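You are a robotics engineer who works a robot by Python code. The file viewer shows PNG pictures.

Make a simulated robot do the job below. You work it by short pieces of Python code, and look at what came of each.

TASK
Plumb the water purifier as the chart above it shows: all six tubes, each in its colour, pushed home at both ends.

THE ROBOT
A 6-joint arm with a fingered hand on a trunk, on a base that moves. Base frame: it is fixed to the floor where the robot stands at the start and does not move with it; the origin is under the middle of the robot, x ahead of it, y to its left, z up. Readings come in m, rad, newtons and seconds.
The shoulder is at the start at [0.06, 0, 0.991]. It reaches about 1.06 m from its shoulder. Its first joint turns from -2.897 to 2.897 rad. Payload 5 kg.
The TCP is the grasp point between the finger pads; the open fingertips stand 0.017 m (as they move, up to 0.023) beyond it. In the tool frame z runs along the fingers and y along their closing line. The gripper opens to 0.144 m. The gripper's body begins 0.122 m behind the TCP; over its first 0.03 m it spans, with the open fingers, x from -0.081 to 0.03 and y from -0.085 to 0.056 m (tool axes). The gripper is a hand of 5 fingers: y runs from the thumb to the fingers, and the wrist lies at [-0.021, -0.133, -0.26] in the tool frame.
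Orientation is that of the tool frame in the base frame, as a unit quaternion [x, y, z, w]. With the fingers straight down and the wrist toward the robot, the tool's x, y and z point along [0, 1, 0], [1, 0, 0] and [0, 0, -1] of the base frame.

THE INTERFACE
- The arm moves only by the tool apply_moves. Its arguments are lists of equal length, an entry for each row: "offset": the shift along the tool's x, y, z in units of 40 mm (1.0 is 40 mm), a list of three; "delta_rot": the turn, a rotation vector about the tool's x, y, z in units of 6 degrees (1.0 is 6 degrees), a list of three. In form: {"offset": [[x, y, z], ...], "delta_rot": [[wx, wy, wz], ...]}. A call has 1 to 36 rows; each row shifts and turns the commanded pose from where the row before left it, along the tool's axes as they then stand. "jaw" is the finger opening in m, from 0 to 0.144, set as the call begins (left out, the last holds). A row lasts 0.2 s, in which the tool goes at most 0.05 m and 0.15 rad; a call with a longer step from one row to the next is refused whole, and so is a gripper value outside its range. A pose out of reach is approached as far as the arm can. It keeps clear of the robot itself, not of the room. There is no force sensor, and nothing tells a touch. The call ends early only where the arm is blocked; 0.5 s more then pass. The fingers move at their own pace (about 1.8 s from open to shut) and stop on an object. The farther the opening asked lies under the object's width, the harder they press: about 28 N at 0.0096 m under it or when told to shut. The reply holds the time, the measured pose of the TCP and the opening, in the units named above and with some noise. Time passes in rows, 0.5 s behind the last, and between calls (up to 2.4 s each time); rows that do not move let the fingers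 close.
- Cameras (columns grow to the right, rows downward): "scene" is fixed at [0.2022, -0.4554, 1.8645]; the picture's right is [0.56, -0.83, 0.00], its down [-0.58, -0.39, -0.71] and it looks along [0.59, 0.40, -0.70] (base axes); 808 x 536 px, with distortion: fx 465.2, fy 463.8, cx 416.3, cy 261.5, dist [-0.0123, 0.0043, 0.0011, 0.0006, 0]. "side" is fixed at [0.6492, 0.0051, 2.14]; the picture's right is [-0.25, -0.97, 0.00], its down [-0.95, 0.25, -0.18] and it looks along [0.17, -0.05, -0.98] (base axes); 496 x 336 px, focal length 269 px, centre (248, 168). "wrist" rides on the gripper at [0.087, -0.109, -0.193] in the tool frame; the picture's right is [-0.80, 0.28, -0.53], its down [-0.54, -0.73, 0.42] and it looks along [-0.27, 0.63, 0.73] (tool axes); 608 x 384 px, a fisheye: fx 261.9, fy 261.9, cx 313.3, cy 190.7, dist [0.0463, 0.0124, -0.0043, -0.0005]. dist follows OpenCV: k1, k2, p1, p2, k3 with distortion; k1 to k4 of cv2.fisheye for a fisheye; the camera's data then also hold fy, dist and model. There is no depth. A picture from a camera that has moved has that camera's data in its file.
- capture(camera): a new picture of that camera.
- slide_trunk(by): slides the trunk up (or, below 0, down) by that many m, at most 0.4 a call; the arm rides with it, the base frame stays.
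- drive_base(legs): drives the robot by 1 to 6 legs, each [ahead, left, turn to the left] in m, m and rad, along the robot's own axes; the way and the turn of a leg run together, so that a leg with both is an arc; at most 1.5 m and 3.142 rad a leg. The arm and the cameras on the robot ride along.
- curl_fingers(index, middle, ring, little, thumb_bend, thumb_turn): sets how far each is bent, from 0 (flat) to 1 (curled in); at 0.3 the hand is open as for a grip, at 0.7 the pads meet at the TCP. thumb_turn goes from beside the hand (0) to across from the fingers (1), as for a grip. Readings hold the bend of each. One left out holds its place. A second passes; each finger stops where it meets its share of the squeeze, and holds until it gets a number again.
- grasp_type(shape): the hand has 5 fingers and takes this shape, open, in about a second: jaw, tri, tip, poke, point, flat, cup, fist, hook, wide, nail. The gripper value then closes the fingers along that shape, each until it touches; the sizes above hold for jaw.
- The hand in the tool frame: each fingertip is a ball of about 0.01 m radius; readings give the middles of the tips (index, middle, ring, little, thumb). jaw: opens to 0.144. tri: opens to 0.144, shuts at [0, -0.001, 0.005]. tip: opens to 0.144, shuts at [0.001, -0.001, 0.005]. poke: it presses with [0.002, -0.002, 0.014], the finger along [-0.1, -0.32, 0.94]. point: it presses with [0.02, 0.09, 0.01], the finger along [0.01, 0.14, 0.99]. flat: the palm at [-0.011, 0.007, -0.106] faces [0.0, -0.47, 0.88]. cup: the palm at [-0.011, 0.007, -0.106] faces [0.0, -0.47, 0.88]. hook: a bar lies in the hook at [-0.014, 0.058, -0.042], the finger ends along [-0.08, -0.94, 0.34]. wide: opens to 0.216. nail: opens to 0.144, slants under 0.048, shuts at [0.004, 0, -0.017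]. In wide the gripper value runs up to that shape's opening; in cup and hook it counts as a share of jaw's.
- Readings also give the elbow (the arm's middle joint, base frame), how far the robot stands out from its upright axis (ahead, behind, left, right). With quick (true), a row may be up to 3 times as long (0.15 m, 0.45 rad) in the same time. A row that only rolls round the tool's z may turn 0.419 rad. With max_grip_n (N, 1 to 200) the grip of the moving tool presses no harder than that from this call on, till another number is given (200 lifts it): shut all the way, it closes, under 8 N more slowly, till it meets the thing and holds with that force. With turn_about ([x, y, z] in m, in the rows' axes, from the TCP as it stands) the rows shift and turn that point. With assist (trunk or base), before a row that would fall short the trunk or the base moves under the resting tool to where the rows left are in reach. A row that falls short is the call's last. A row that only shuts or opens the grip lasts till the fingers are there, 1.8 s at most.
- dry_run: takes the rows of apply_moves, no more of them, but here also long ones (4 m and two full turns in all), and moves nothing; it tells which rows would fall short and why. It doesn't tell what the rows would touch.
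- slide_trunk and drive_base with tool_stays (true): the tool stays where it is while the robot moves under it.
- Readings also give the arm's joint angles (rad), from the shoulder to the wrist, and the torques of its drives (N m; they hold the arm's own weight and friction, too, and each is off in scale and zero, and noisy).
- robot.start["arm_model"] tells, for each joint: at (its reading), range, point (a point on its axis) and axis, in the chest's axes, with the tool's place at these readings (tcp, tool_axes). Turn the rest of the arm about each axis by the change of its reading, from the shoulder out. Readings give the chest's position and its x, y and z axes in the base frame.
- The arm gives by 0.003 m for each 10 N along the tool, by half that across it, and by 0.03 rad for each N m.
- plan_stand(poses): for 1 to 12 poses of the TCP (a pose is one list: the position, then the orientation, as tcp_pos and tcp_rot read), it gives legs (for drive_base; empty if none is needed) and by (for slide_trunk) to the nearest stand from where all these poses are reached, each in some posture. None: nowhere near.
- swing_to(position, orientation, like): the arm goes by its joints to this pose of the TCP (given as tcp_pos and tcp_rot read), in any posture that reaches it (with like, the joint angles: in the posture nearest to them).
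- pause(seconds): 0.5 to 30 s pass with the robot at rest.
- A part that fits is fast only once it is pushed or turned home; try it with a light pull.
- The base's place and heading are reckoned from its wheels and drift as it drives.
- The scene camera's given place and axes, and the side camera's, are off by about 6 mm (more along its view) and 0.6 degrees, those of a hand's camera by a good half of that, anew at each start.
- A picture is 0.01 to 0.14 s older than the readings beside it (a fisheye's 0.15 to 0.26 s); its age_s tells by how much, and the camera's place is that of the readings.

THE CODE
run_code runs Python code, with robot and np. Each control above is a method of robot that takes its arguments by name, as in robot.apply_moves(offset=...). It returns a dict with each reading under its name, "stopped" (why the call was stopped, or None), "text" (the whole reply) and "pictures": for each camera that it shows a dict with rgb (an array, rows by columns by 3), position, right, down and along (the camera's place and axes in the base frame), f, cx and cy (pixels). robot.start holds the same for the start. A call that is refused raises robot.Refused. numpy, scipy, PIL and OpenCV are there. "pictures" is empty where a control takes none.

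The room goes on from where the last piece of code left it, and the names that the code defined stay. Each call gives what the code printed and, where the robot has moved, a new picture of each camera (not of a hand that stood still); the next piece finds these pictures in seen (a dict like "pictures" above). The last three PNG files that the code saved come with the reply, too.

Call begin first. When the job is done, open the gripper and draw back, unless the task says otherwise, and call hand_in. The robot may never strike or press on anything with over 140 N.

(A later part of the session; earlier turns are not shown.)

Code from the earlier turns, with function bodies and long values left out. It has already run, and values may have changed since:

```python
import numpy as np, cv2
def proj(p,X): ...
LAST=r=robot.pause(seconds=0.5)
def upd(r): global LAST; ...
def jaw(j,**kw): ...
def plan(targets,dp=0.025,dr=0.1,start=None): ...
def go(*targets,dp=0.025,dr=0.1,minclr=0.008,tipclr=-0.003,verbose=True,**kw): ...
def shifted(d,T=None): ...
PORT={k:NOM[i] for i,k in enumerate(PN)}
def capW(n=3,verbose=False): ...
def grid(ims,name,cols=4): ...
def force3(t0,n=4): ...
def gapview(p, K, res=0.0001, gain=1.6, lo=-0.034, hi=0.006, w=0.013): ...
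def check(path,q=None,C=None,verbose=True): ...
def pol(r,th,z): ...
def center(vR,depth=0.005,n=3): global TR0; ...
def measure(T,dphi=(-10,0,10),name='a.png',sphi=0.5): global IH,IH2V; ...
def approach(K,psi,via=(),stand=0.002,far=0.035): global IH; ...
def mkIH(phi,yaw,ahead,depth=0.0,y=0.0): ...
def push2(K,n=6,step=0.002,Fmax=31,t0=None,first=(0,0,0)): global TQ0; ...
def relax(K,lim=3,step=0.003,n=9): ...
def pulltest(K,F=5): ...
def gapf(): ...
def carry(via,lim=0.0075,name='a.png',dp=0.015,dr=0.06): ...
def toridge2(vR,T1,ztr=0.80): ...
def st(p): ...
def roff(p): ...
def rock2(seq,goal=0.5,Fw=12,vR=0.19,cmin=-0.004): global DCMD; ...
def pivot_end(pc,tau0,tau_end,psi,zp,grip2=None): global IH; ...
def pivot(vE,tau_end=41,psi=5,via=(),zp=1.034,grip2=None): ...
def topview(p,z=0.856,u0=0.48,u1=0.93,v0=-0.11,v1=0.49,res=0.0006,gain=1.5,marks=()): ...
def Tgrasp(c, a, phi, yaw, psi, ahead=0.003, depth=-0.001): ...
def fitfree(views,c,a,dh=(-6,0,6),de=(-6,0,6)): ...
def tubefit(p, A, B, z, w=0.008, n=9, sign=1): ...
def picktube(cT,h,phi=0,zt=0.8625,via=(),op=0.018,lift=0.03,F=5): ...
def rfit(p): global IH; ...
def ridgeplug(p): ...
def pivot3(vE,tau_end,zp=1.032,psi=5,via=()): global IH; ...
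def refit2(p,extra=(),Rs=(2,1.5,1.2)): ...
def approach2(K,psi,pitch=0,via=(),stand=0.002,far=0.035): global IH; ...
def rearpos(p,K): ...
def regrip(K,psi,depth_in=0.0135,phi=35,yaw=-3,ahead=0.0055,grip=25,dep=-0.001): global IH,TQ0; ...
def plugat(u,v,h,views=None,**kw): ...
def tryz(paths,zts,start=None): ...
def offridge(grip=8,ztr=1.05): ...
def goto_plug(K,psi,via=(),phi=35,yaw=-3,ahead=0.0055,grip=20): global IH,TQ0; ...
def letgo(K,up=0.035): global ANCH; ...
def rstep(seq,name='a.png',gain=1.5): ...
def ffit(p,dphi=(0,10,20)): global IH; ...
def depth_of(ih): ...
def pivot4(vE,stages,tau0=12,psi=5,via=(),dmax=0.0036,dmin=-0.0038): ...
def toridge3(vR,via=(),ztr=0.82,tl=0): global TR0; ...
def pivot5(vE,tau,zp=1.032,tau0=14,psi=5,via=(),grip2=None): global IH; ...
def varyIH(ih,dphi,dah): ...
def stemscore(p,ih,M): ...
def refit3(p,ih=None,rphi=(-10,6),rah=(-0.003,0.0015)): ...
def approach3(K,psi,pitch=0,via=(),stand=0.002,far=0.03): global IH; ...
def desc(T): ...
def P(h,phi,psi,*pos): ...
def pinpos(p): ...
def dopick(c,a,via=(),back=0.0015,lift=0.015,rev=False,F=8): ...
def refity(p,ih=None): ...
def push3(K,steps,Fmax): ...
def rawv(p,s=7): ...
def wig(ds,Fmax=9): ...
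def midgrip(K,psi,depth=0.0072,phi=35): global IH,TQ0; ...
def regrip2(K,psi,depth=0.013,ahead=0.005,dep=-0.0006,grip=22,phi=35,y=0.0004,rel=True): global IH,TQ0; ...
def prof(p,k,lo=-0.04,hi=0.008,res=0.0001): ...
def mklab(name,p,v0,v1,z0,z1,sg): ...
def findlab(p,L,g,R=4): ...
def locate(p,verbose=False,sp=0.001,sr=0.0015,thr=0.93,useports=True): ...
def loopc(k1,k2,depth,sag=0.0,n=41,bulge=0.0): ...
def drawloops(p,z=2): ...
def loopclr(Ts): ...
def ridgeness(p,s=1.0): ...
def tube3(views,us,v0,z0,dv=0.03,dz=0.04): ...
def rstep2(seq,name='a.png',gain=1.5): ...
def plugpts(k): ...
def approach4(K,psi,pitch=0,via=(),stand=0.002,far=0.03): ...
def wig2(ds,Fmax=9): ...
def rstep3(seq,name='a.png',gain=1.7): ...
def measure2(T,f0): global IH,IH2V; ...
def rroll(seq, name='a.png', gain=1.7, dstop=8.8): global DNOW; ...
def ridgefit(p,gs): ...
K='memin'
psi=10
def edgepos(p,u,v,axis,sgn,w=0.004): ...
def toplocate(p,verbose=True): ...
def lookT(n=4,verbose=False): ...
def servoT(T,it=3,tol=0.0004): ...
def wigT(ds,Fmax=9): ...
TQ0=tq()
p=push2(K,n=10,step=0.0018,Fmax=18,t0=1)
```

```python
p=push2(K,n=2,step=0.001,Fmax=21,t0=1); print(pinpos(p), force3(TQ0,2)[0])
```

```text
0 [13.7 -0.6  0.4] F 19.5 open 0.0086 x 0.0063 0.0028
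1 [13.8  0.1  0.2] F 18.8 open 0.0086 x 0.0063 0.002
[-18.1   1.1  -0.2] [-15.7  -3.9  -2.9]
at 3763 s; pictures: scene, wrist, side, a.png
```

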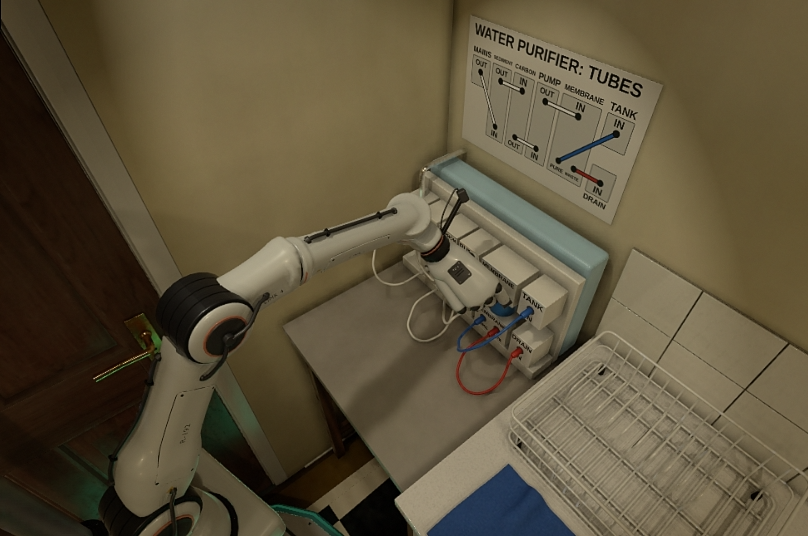

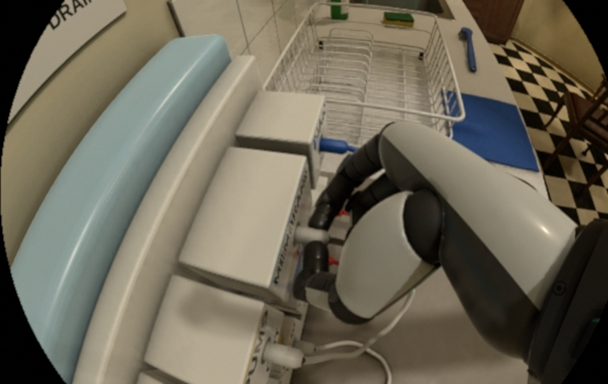

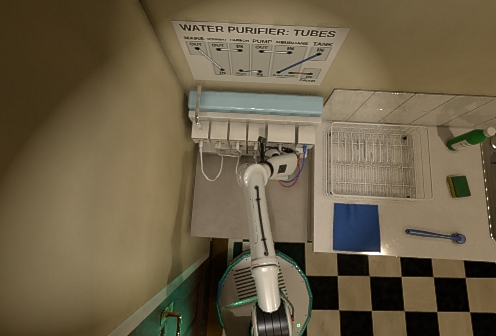

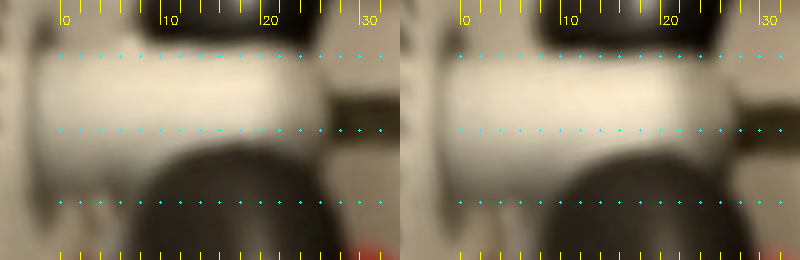

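```python
p,ims=letgo(K); p=capW(3); ims.append(gapview(p,K)); grid(ims,'a.png',3)
```

```text
11.6 5.2
at 3769 s; pictures: scene, wrist, side, a.png
```

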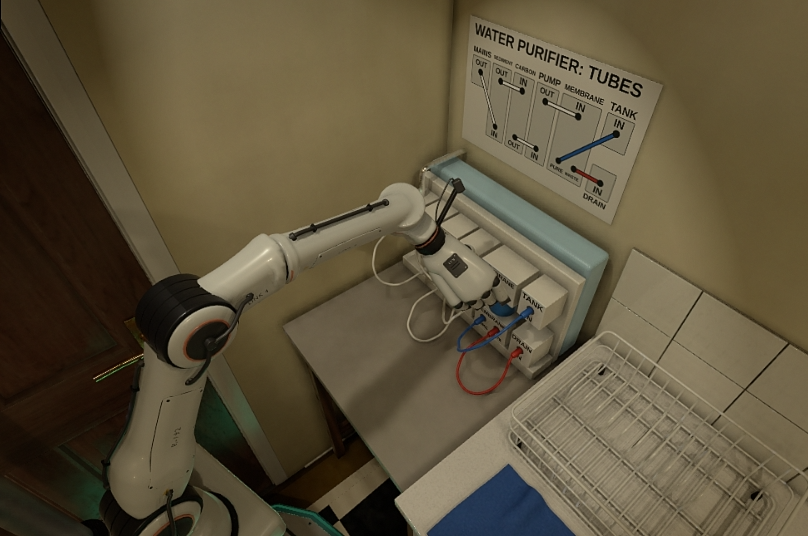

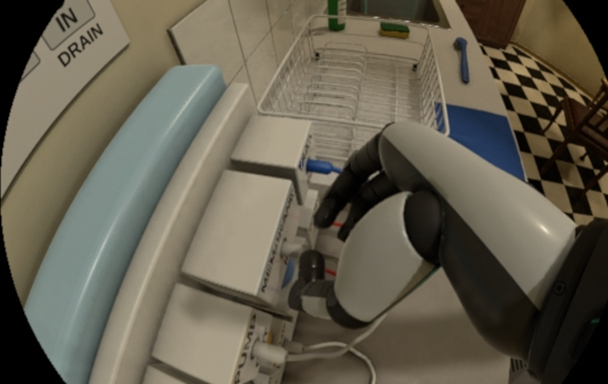

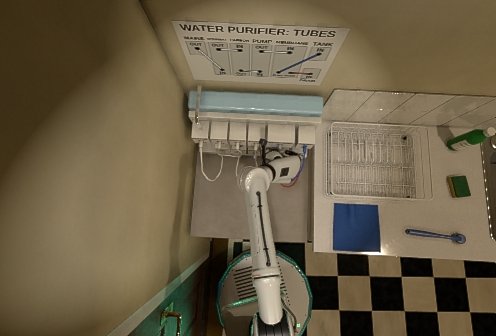

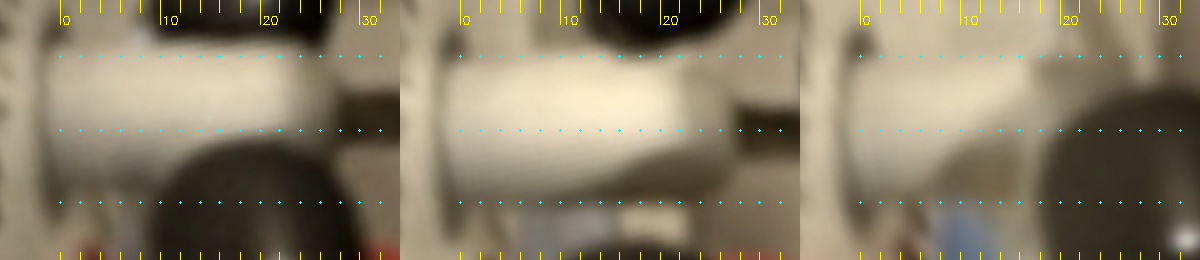

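```python
T1=shifted([-0.03,-0.005,0.04]); T2=P(30,25,8,0.77,0.12,1.19)
try: print(loopclr([T1,T2]))
except Exception as e: print(e)
go(T1,T2); p=capW(4)
keys=['mains','sedout','carbin','pumpout','memin','tank','sedin','carbout','pumpin','pure','waste','drain']
ims=[]
for k in keys:
    im=gapview(p,k,gain=1.5,lo=-0.040); cv2.putText(im,k,(5,im.shape[0]-15),0,0.6,(255,0,255),2); ims.append(im)
grid(ims,'a.png',4)
```

```text
{'blue': (0.08, 'iDIP'), 'red': (0.212, 'itip'), 'cp': (0.234, 'ttip'), 'ms': (0.278, 'tIP'), 'carbplug': (0.148, 'tIP'), 'pumpplug': (0.099, 'tIP')}
at [0.7734 0.1207 1.1706] err mm/deg [ 0.9 -2.9 -2.7] [-0.14 -0.29  0.06] open 0.0244
at 3771 s; pictures: scene, wrist, side, a.png
```

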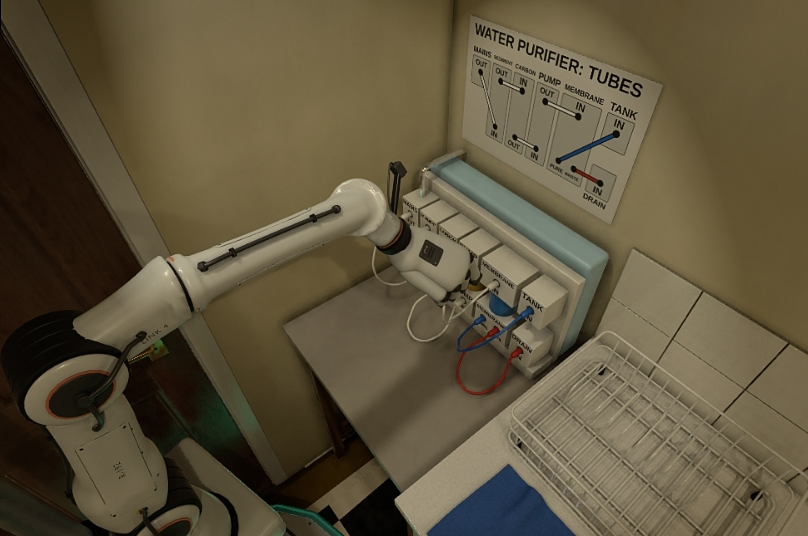

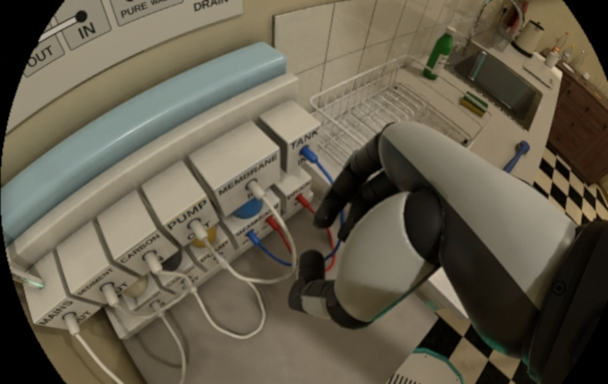

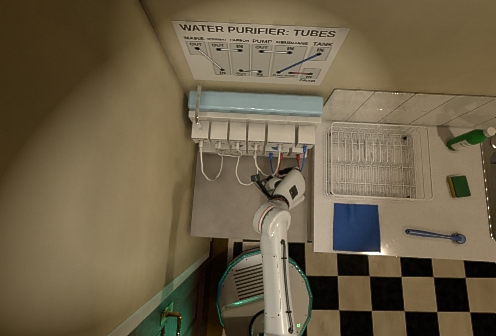

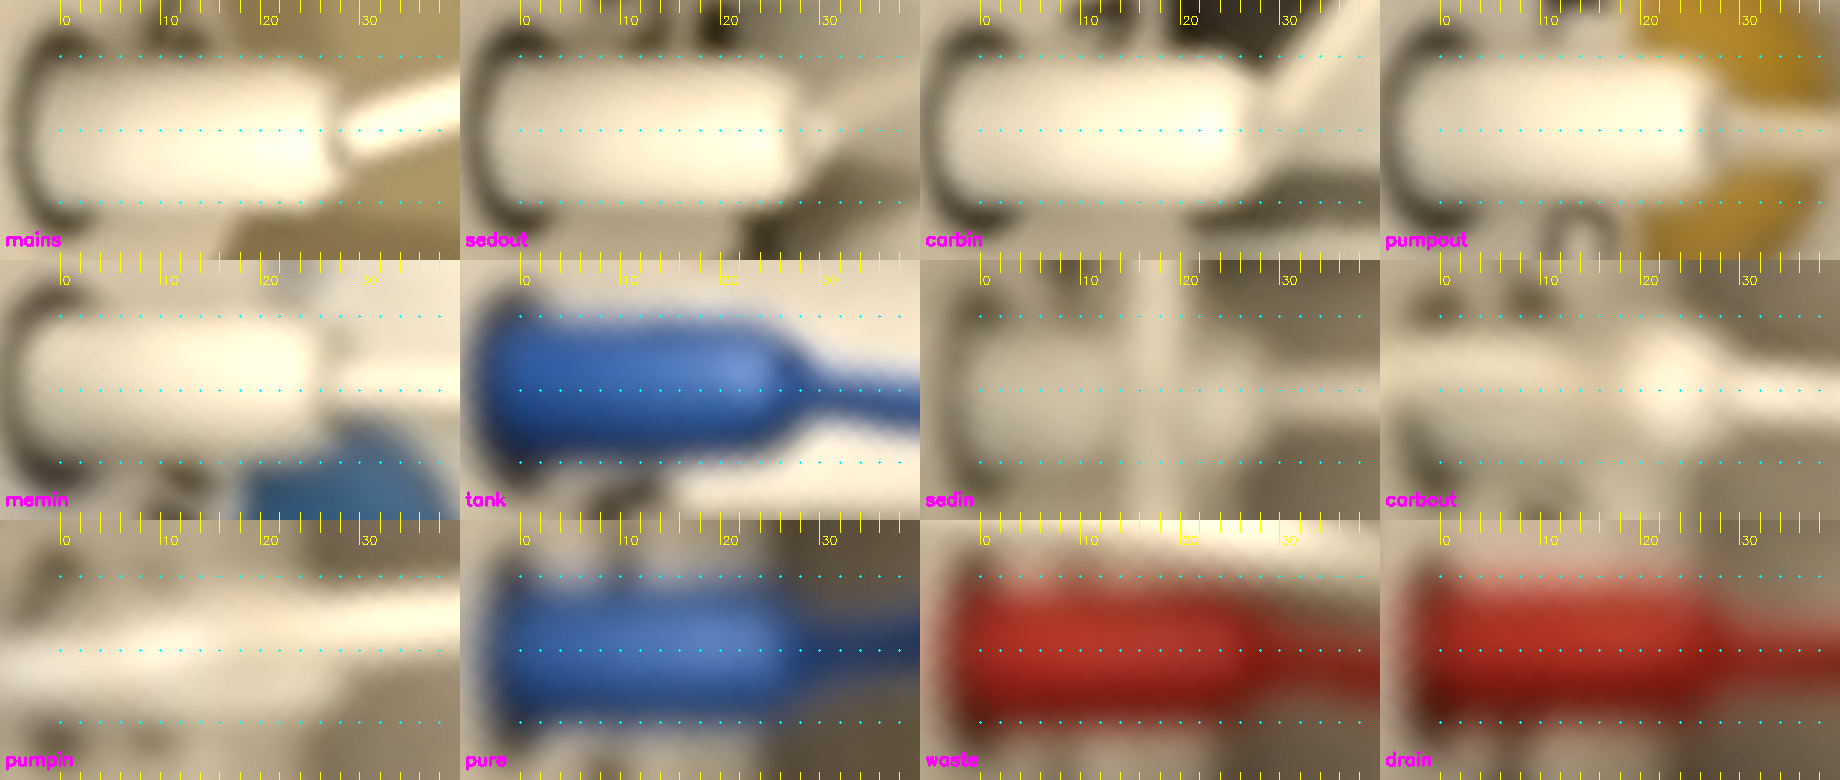

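```python
T2=P(50,20,5,0.66,0.22,1.10)
T1=P(35,22,8,0.70,0.16,1.19)
print(loopclr([T1,T2]))
print(check(plan(T1,T2)) if False else '')
go(T1,T2); p=capW(5)
ims=[]
for k in keys:
    im=gapview(p,k,gain=1.5,lo=-0.040); cv2.putText(im,k,(5,im.shape[0]-15),0,0.6,(255,0,255),2); ims.append(im)
grid(ims,'a.png',4)
from PIL import Image
Image.fromarray(np.clip(cv2.resize(p['rgb'][60:384,0:420],None,fx=3.5,fy=3.5,interpolation=cv2.INTER_CUBIC)*1.4,0,255).astype(np.uint8)).save('b.png')
```

```text
{'blue': (0.179, 'mPIP'), 'red': (0.247, 'iDIP'), 'cp': (0.22, 'iDIP'), 'ms': (0.209, 'ttip'), 'carbplug': (0.195, 'iDIP'), 'pumpplug': (0.173, 'iPIP')}

at [0.6615 0.2238 1.0818] err mm/deg [ 0.6  1.2 -1.1] [-0.31 -0.13  0.18] open 0.0244
at 3773 s; pictures: scene, wrist, side, a.png, b.png
```

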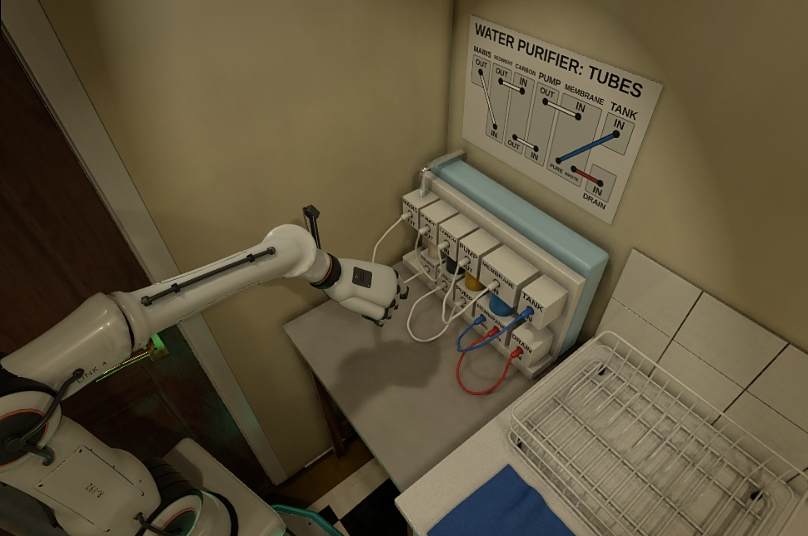

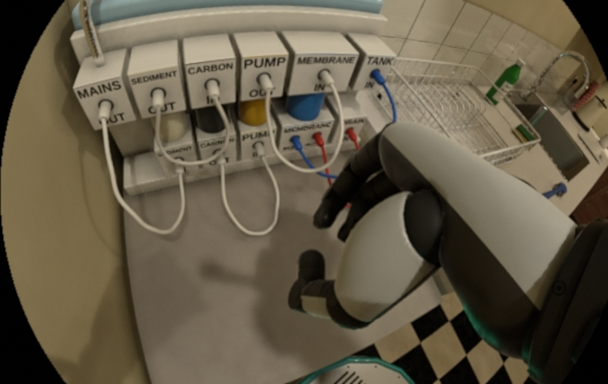

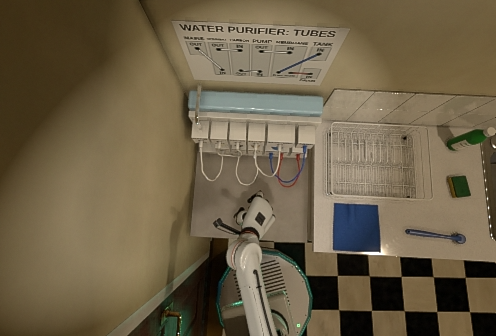

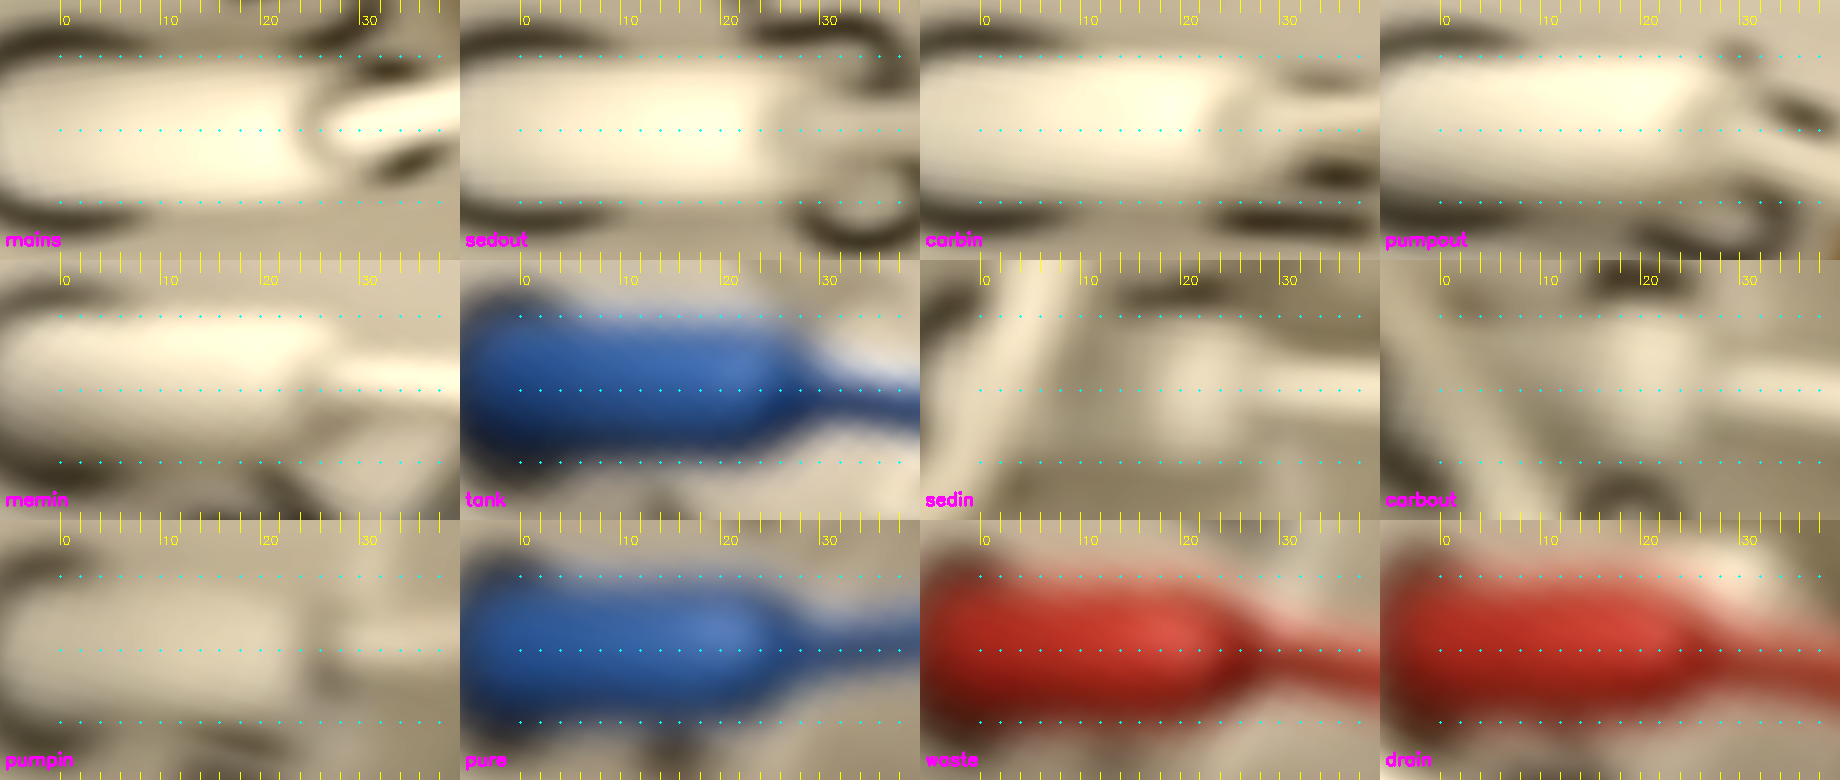

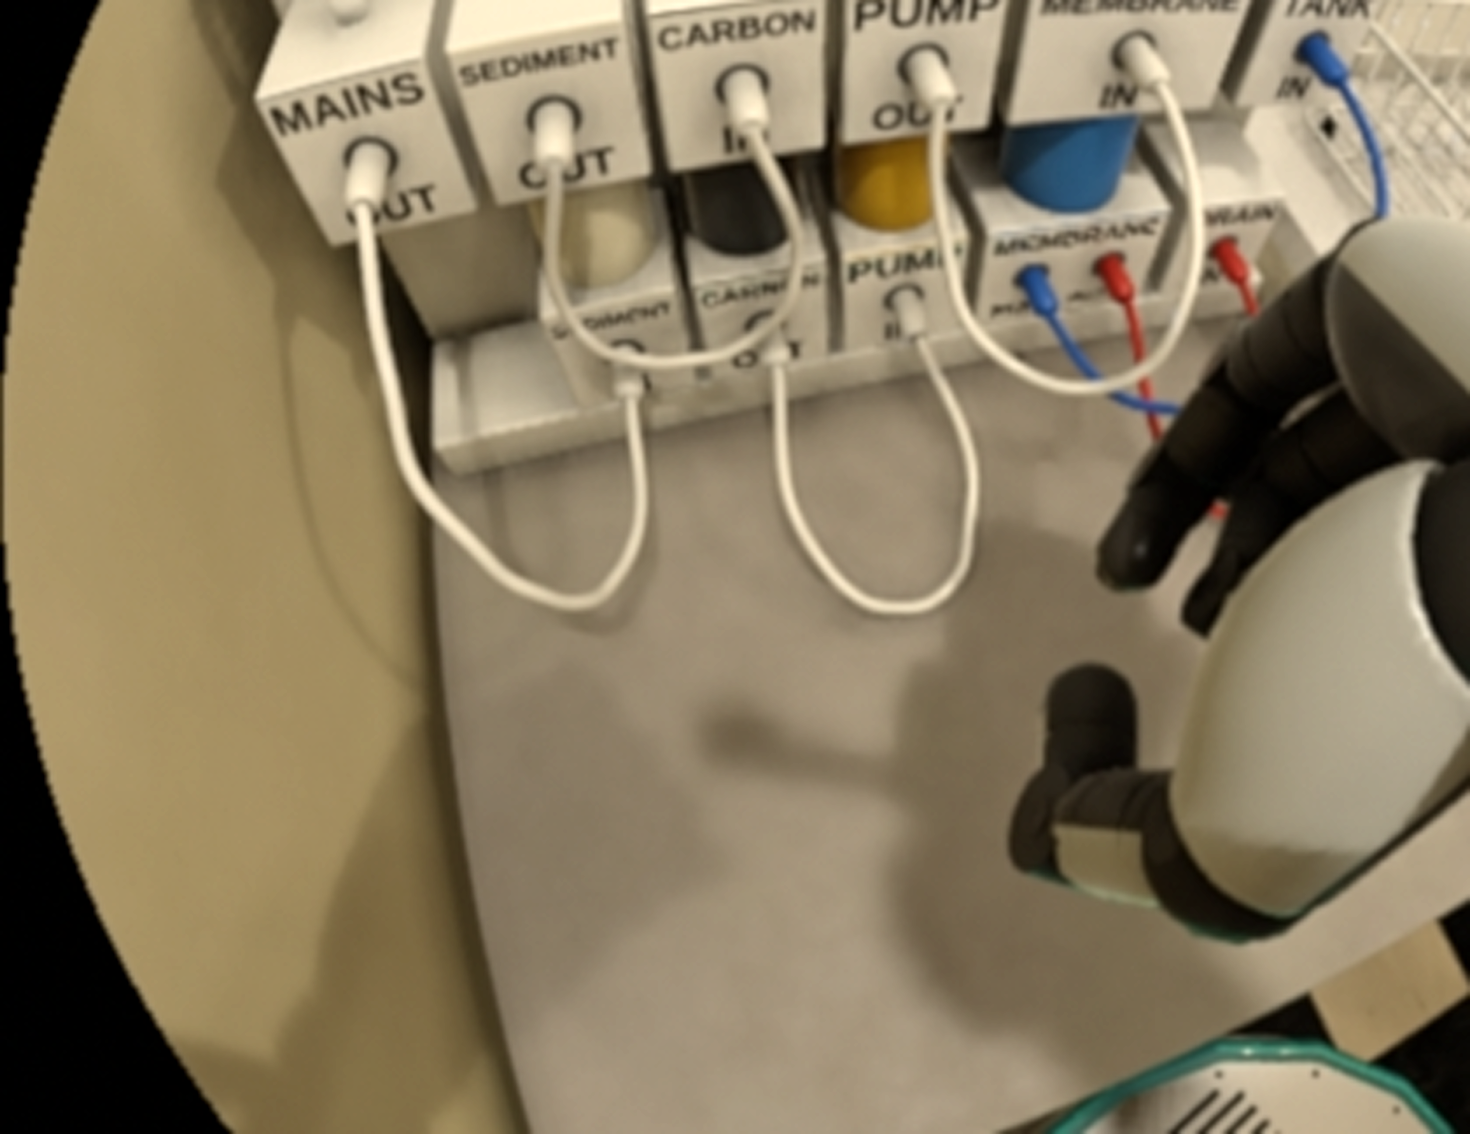

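```python
s=robot.capture(camera='scene')['pictures']['scene']['rgb'].astype(np.float32)
for i in range(3): s=s+robot.capture(camera='scene')['pictures']['scene']['rgb']
s/=4
src=np.float32([[471,15],[662,84],[612,223],[463,139]]);dst=np.float32([[0,0],[1200,0],[1200,750],[0,750]])
Image.fromarray(np.clip(cv2.warpPerspective(s,cv2.getPerspectiveTransform(src,dst),(1200,750),flags=cv2.INTER_CUBIC)*1.6,0,255).astype(np.uint8)).save('c.png')
T1=P(35,22,8,0.70,0.20,1.19);T2=P(25,25,10,0.78,0.22,1.20)
print(loopclr([T1,T2]))
go(T1,T2); p=capW(5)
ims=[]
for k in keys:
    im=gapview(p,k,gain=1.5,lo=-0.040); cv2.putText(im,k+' %.1f'%prof(p,k),(5,im.shape[0]-15),0,0.6,(255,0,255),2); ims.append(im)
grid(ims,'a.png',4)
```

```text
{'blue': (0.208, 'mPIP'), 'red': (0.291, 'iDIP'), 'cp': (0.27, 'itip'), 'ms': (0.212, 'tIP'), 'carbplug': (0.156, 'itip'), 'pumpplug': (0.14, 'iDIP')}
at [0.7804 0.2227 1.1817] err mm/deg [-2.2 -1.2 -1.6] [-0.15  0.41  0.07] open 0.0244
at 3776 s; pictures: scene, wrist, side, c.png, a.png
```

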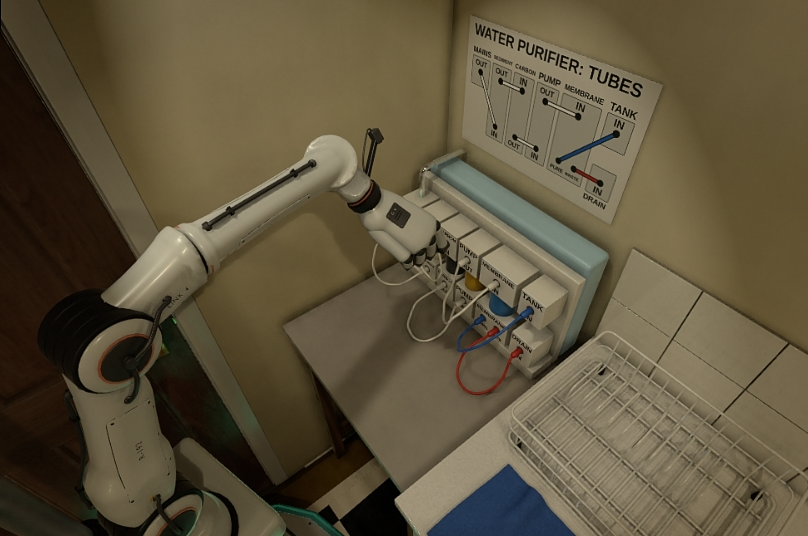

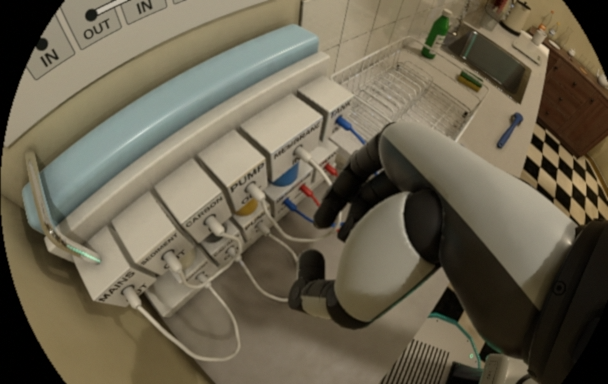

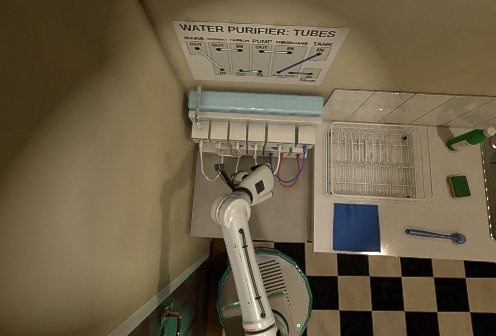

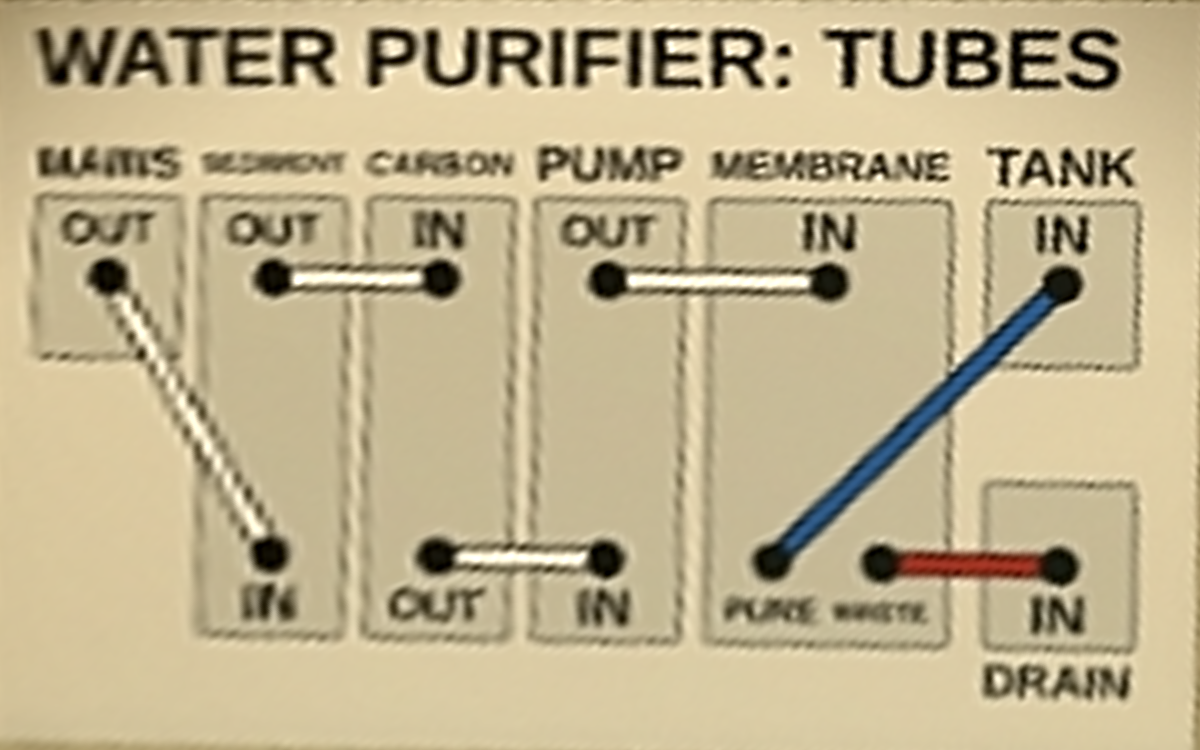

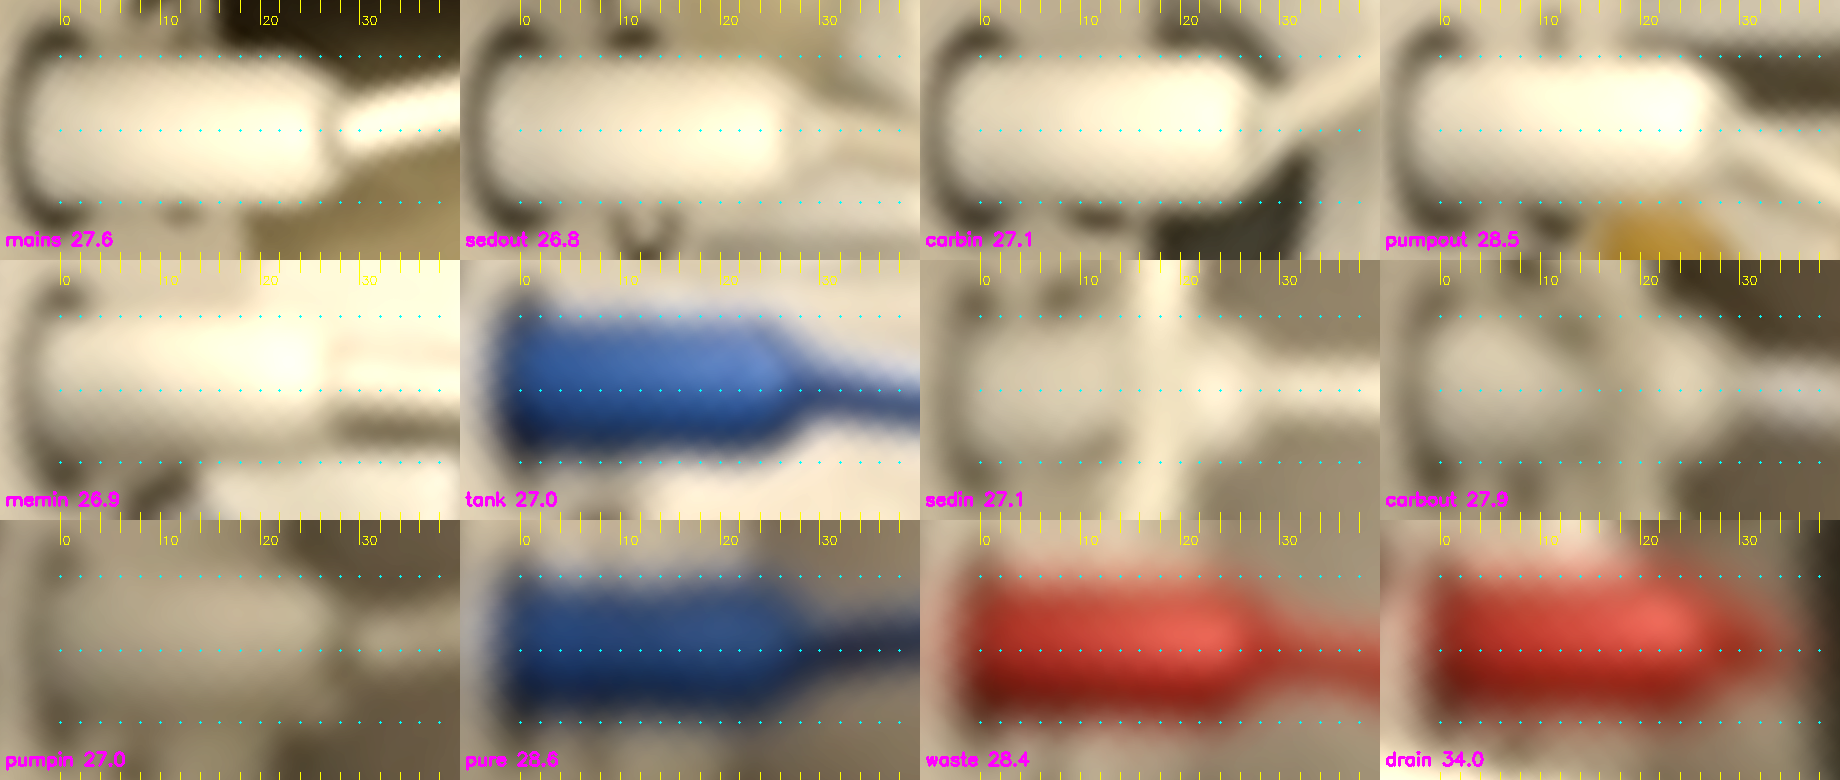

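```python
T1=P(25,25,10,0.78,0.10,1.21);T2=P(25,25,10,0.79,-0.03,1.20)
print(loopclr([T1,T2]))
go(T1,T2); p=capW(5)
ims=[]
for k in ['pumpout','memin','tank','carbout','pumpin','pure','waste','drain']:
    im=gapview(p,k,gain=1.5,lo=-0.040); cv2.putText(im,k+' %.1f'%prof(p,k),(5,im.shape[0]-15),0,0.6,(255,0,255),2); ims.append(im)
grid(ims,'a.png',4)
```

```text
{'blue': (0.132, 'itip'), 'red': (0.271, 'itip'), 'cp': (0.3, 'itip'), 'ms': (0.308, 'tIP'), 'carbplug': (0.221, 'ttip'), 'pumpplug': (0.182, 'ttip')}
at [ 0.7896 -0.0302  1.1817] err mm/deg [-3.  -4.2 -1.6] [-0.03  0.06  0.16] open 0.0243
at 3778 s; pictures: scene, wrist, side, a.png
```

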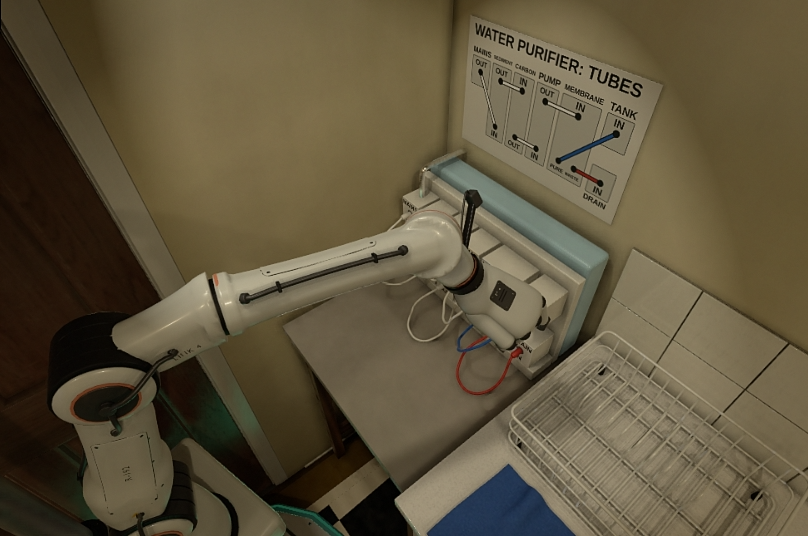

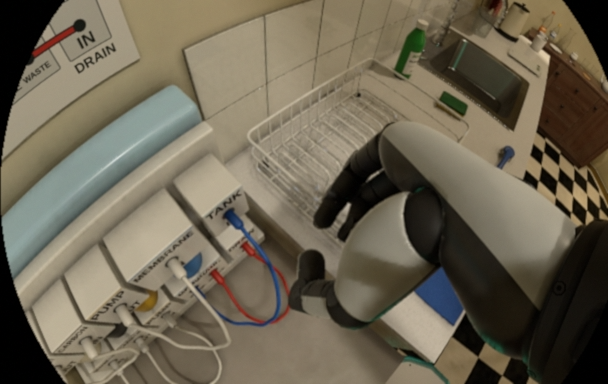

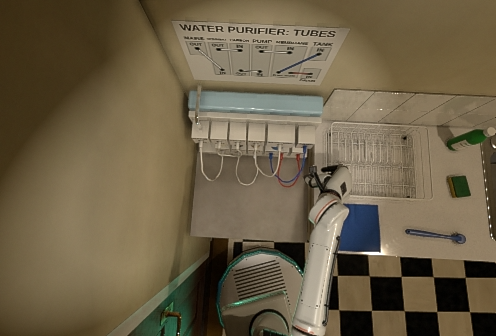

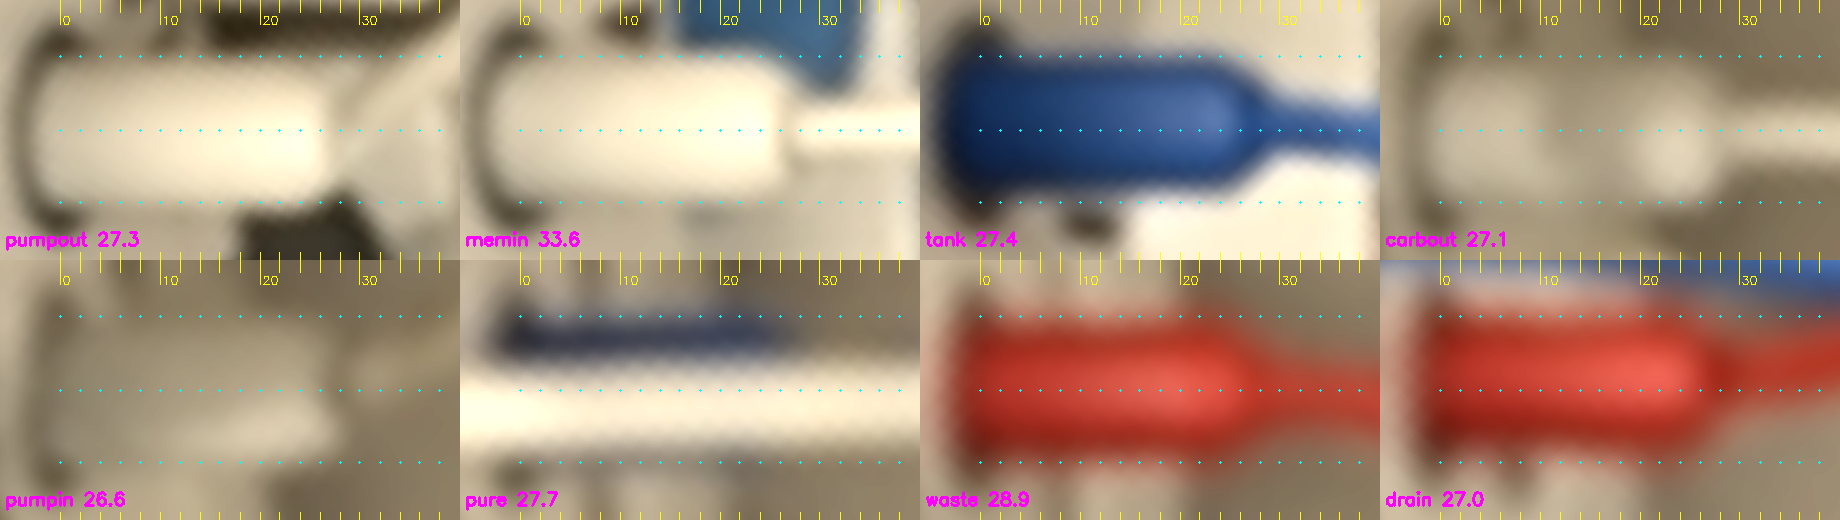

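```python
def cprof(p,k,col):
    res=0.0001;d=PORT[k]-p['position'];n=np.cross([1,0,0],d);n/=np.linalg.norm(n);us=np.arange(-0.010,-0.042,-res);ws=np.arange(-0.011,0.011,res)
    A,B=np.meshgrid(us,ws);P_=PORT[k]+A[...,None]*np.array([1.,0,0])+B[...,None]*n;uv=proj(p,P_.reshape(-1,3)).reshape(*A.shape,2).astype(np.float32)
    f=(p['rgbf'] if 'rgbf' in p else p['rgb']).astype(np.float32);im=cv2.remap(f,uv[...,0],uv[...,1],cv2.INTER_CUBIC)
    s=im.sum(2)+1
    c=(im[...,0]-im[...,1])/s-0.04 if col=='r' else (im[...,2]-im[...,0])/s+0.08
    w=np.clip(c,0,None).sum(0);a=w[(us<-0.014)&(us>-0.021)].mean();b=w[(us<-0.034)&(us>-0.040)].mean()
    i=np.where((w<(a+b)/2)&(us<-0.021))[0][0];return round(-us[i]*1000,1),round(float(a),1),round(float(b),1)
for k,c in (('tank','b'),('waste','r'),('drain','r')): print(k,cprof(p,k,c))
T2=P(25,25,10,0.79,0.05,1.20)
print(loopclr([T2]));go(T2);p=capW(6)
for k,c in (('tank','b'),('pure','b'),('waste','r'),('drain','r')): print(k,cprof(p,k,c))
ims=[]
for k in ['pumpout','memin','tank','carbout','pumpin','pure','waste','drain']:
    im=gapview(p,k,gain=1.5,lo=-0.040); cv2.putText(im,k+' %.1f'%prof(p,k),(5,im.shape[0]-15),0,0.6,(255,0,255),2); ims.append(im)
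grid(ims,'a.png',4)
```

```text
tank (np.float64(27.7), 49.0, 18.9)
waste (np.float64(29.0), 50.4, 25.5)
drain (np.float64(28.2), 51.6, 27.7)
{'blue': (0.125, 'iDIP'), 'red': (0.27, 'iDIP'), 'cp': (0.305, 'ttip'), 'ms': (0.344, 'tIP'), 'carbplug': (0.242, 'tIP'), 'pumpplug': (0.195, 'ttip')}
at [0.7919 0.0519 1.1816] err mm/deg [-0.7 -2.  -1.7] [-0.24 -0.01  0.11] open 0.0243
tank (np.float64(27.5), 52.1, 20.7)
pure (np.float64(27.7), 47.9, 20.3)
waste (np.float64(29.0), 55.7, 26.1)
drain (np.float64(28.5), 61.7, 29.6)
at 3780 s; pictures: scene, wrist, side, a.png
```

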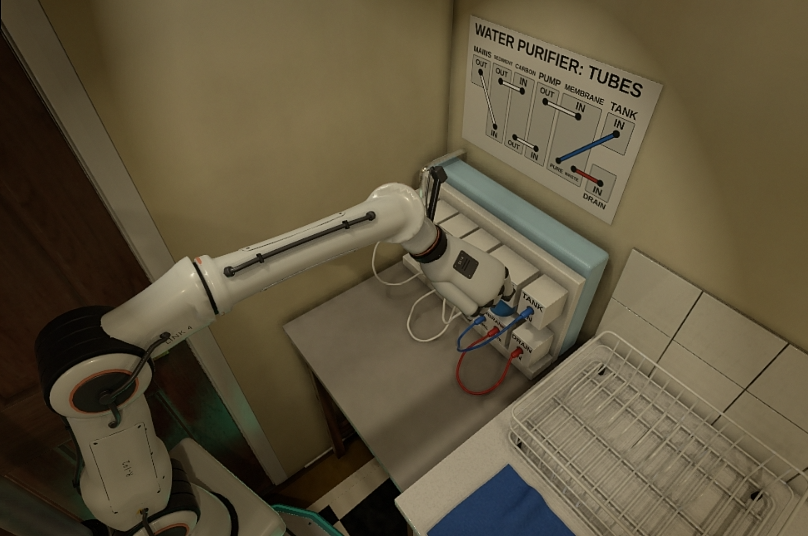

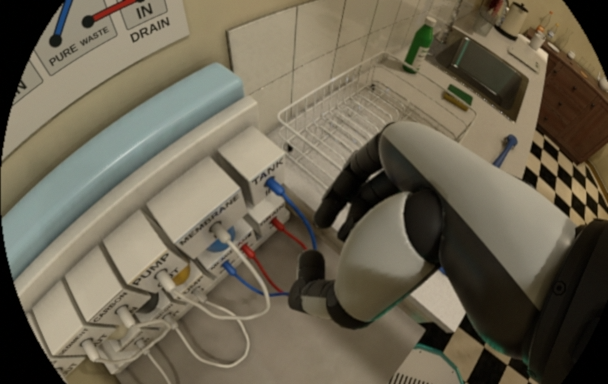

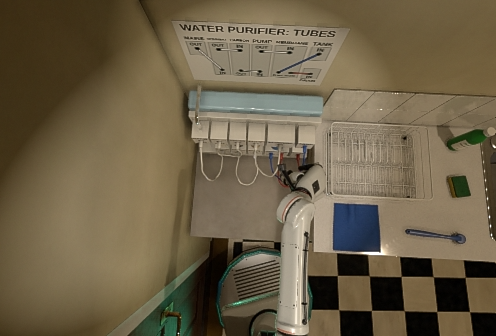

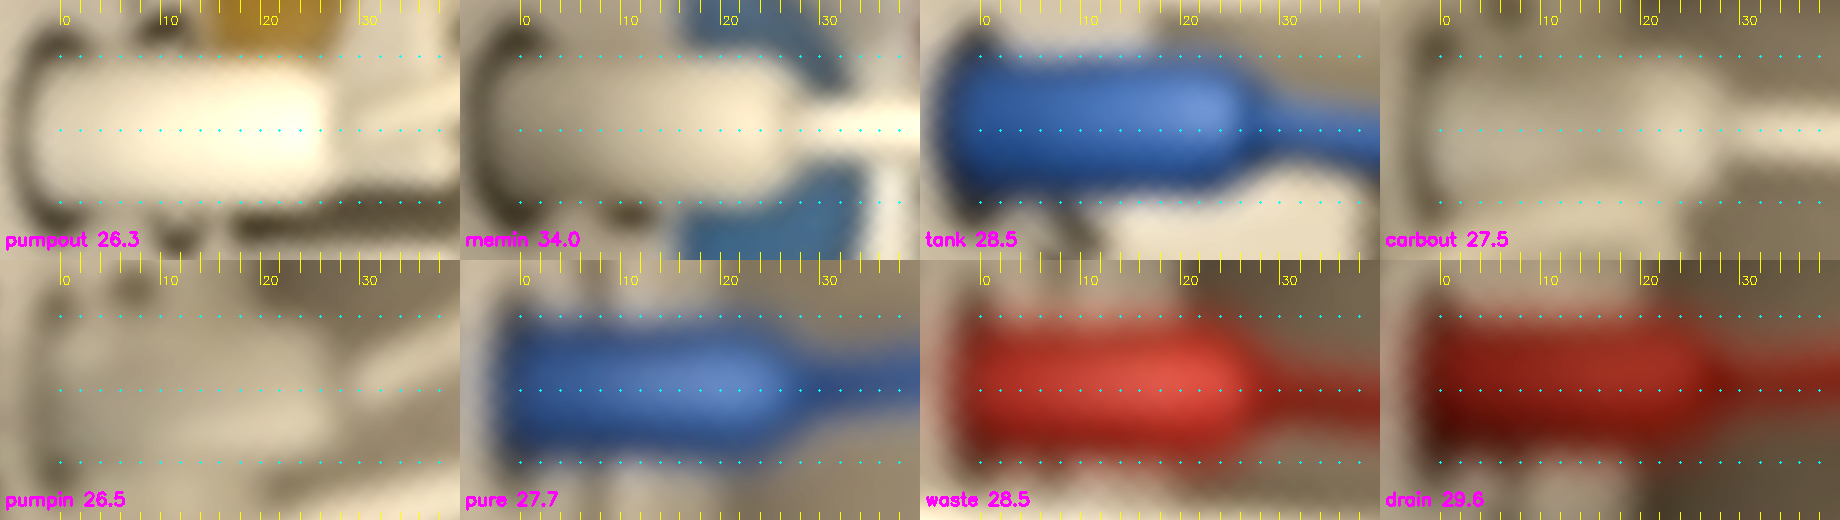

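```python
def lprof(p,k,col):
    res=0.0001;d=PORT[k]-p['position'];n=np.cross([1,0,0],d);n/=np.linalg.norm(n);us=np.arange(0.008,-0.044,-res);ws=np.arange(-0.011,0.011,res)
    A,B=np.meshgrid(us,ws);P_=PORT[k]+A[...,None]*np.array([1.,0,0])+B[...,None]*n;uv=proj(p,P_.reshape(-1,3)).reshape(*A.shape,2).astype(np.float32)
    f=(p['rgbf'] if 'rgbf' in p else p['rgb']).astype(np.float32);im=cv2.remap(f,uv[...,0],uv[...,1],cv2.INTER_CUBIC)
    c=im[...,0]-im[...,1]/0.89 if col=='r' else im[...,2]-im[...,0]*0.72
    w=c.sum(0);cen=(im[...,0] if col=='r' else im[...,2])[np.abs(ws)<0.002].mean(0)
    a=w[(us<-0.014)&(us>-0.022)].mean();b=w[(us<-0.034)&(us>-0.040)].mean()
    i=np.where((w<(a+b)/2)&(us<-0.021))[0][0]
    j=np.where(w>w[(us<-0.003)&(us>-0.008)].mean()/2)[0][0]
    g=np.gradient(cen);m=(us<-0.022)&(us>-0.033);l=np.argmax(-g*m)
    return dict(front=round(float(-us[j]*1000),1),rear=round(float(-us[i]*1000),1),edge=round(float(-us[l]*1000),1)),us,w/a,cen
def showl(p,ks=(('tank','b'),('pure','b'),('waste','r'),('drain','r'))):
    img=np.full((500,1040,3),255,np.uint8)
    for (k,c),colr in zip(ks,((0,200,255),(0,0,255),(255,0,0),(255,150,0))):
        r,us,w,cen=lprof(p,k,c);print(k,r)
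        pts=np.c_[(0.008-us)*20000,480-w*350].astype(np.int32);cv2.polylines(img,[pts],False,colr,2)
    for mm in range(-8,44,2): cv2.line(img,((mm+8)*20,0),((mm+8)*20,500),(200,200,200) if mm%10 else (0,0,0),1)
    return img
print(p['position'])
Image.fromarray(showl(p)).save('b.png')
```

```text
[0.76034907 0.11431839 1.40759118]
tank {'front': -3.0, 'rear': 26.6, 'edge': 25.8}
pure {'front': -2.2, 'rear': 26.9, 'edge': 26.3}
waste {'front': -2.2, 'rear': 27.6, 'edge': 26.2}
drain {'front': -2.0, 'rear': 27.2, 'edge': 25.6}
at 3780 s; pictures: b.png
```

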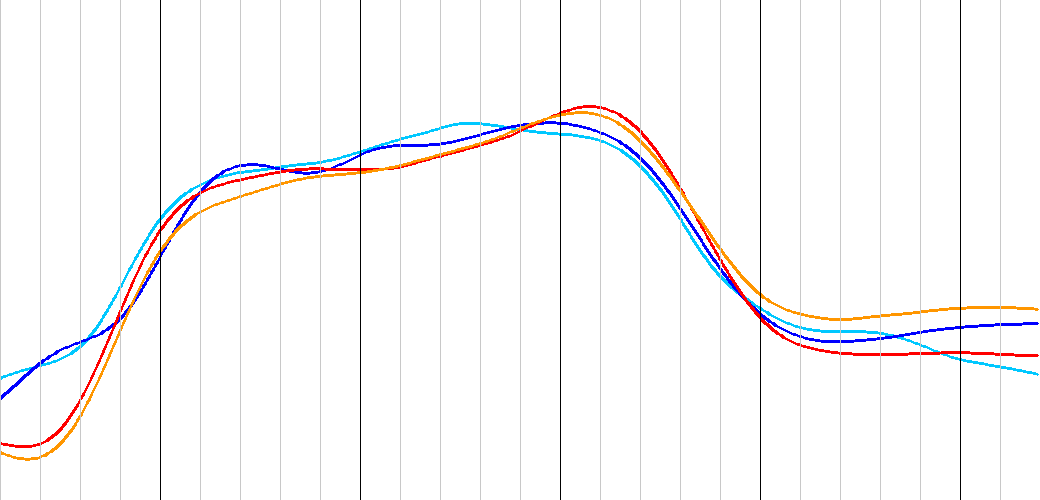

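```python
T1=P(30,25,8,0.70,0.10,1.22);T2=P(40,22,8,0.60,0.14,1.22)
print(loopclr([T1,T2]));go(T1,T2)
jaw(0.12,max_grip_n=10)
upd(robot.pause(seconds=6))
p=capW(4);print(LAST['opening'])
s=robot.capture(camera='scene')['pictures']['scene']['rgb'].astype(np.float32)
for i in range(3): s=s+robot.capture(camera='scene')['pictures']['scene']['rgb']
s/=4
Image.fromarray(np.clip(cv2.resize(s[140:420,340:640],None,fx=4,fy=4,interpolation=cv2.INTER_CUBIC)*1.5,0,255).astype(np.uint8)).save('a.png')
s0=robot.start['pictures']
Image.fromarray(np.hstack([s0['side']['rgb'],robot.capture(camera='side')['pictures']['side']['rgb']])).resize((1984,672)).save('b.png')
Image.fromarray(np.hstack([s0['scene']['rgb'],s.astype(np.uint8)])).save('c.png')
```

```text
{'blue': (0.188, 'iDIP'), 'red': (0.314, 'itip'), 'cp': (0.331, 'itip'), 'ms': (0.335, 'tIP'), 'carbplug': (0.276, 'ttip'), 'pumpplug': (0.238, 'itip')}
at [0.6037 0.1409 1.1996] err mm/deg [ 2.5 -2.6 -3.5] [ 0.07 -0.16 -0.01] open 0.0243
0.1206
at 3790 s; pictures: scene, wrist, side, a.png, b.png, c.png
```

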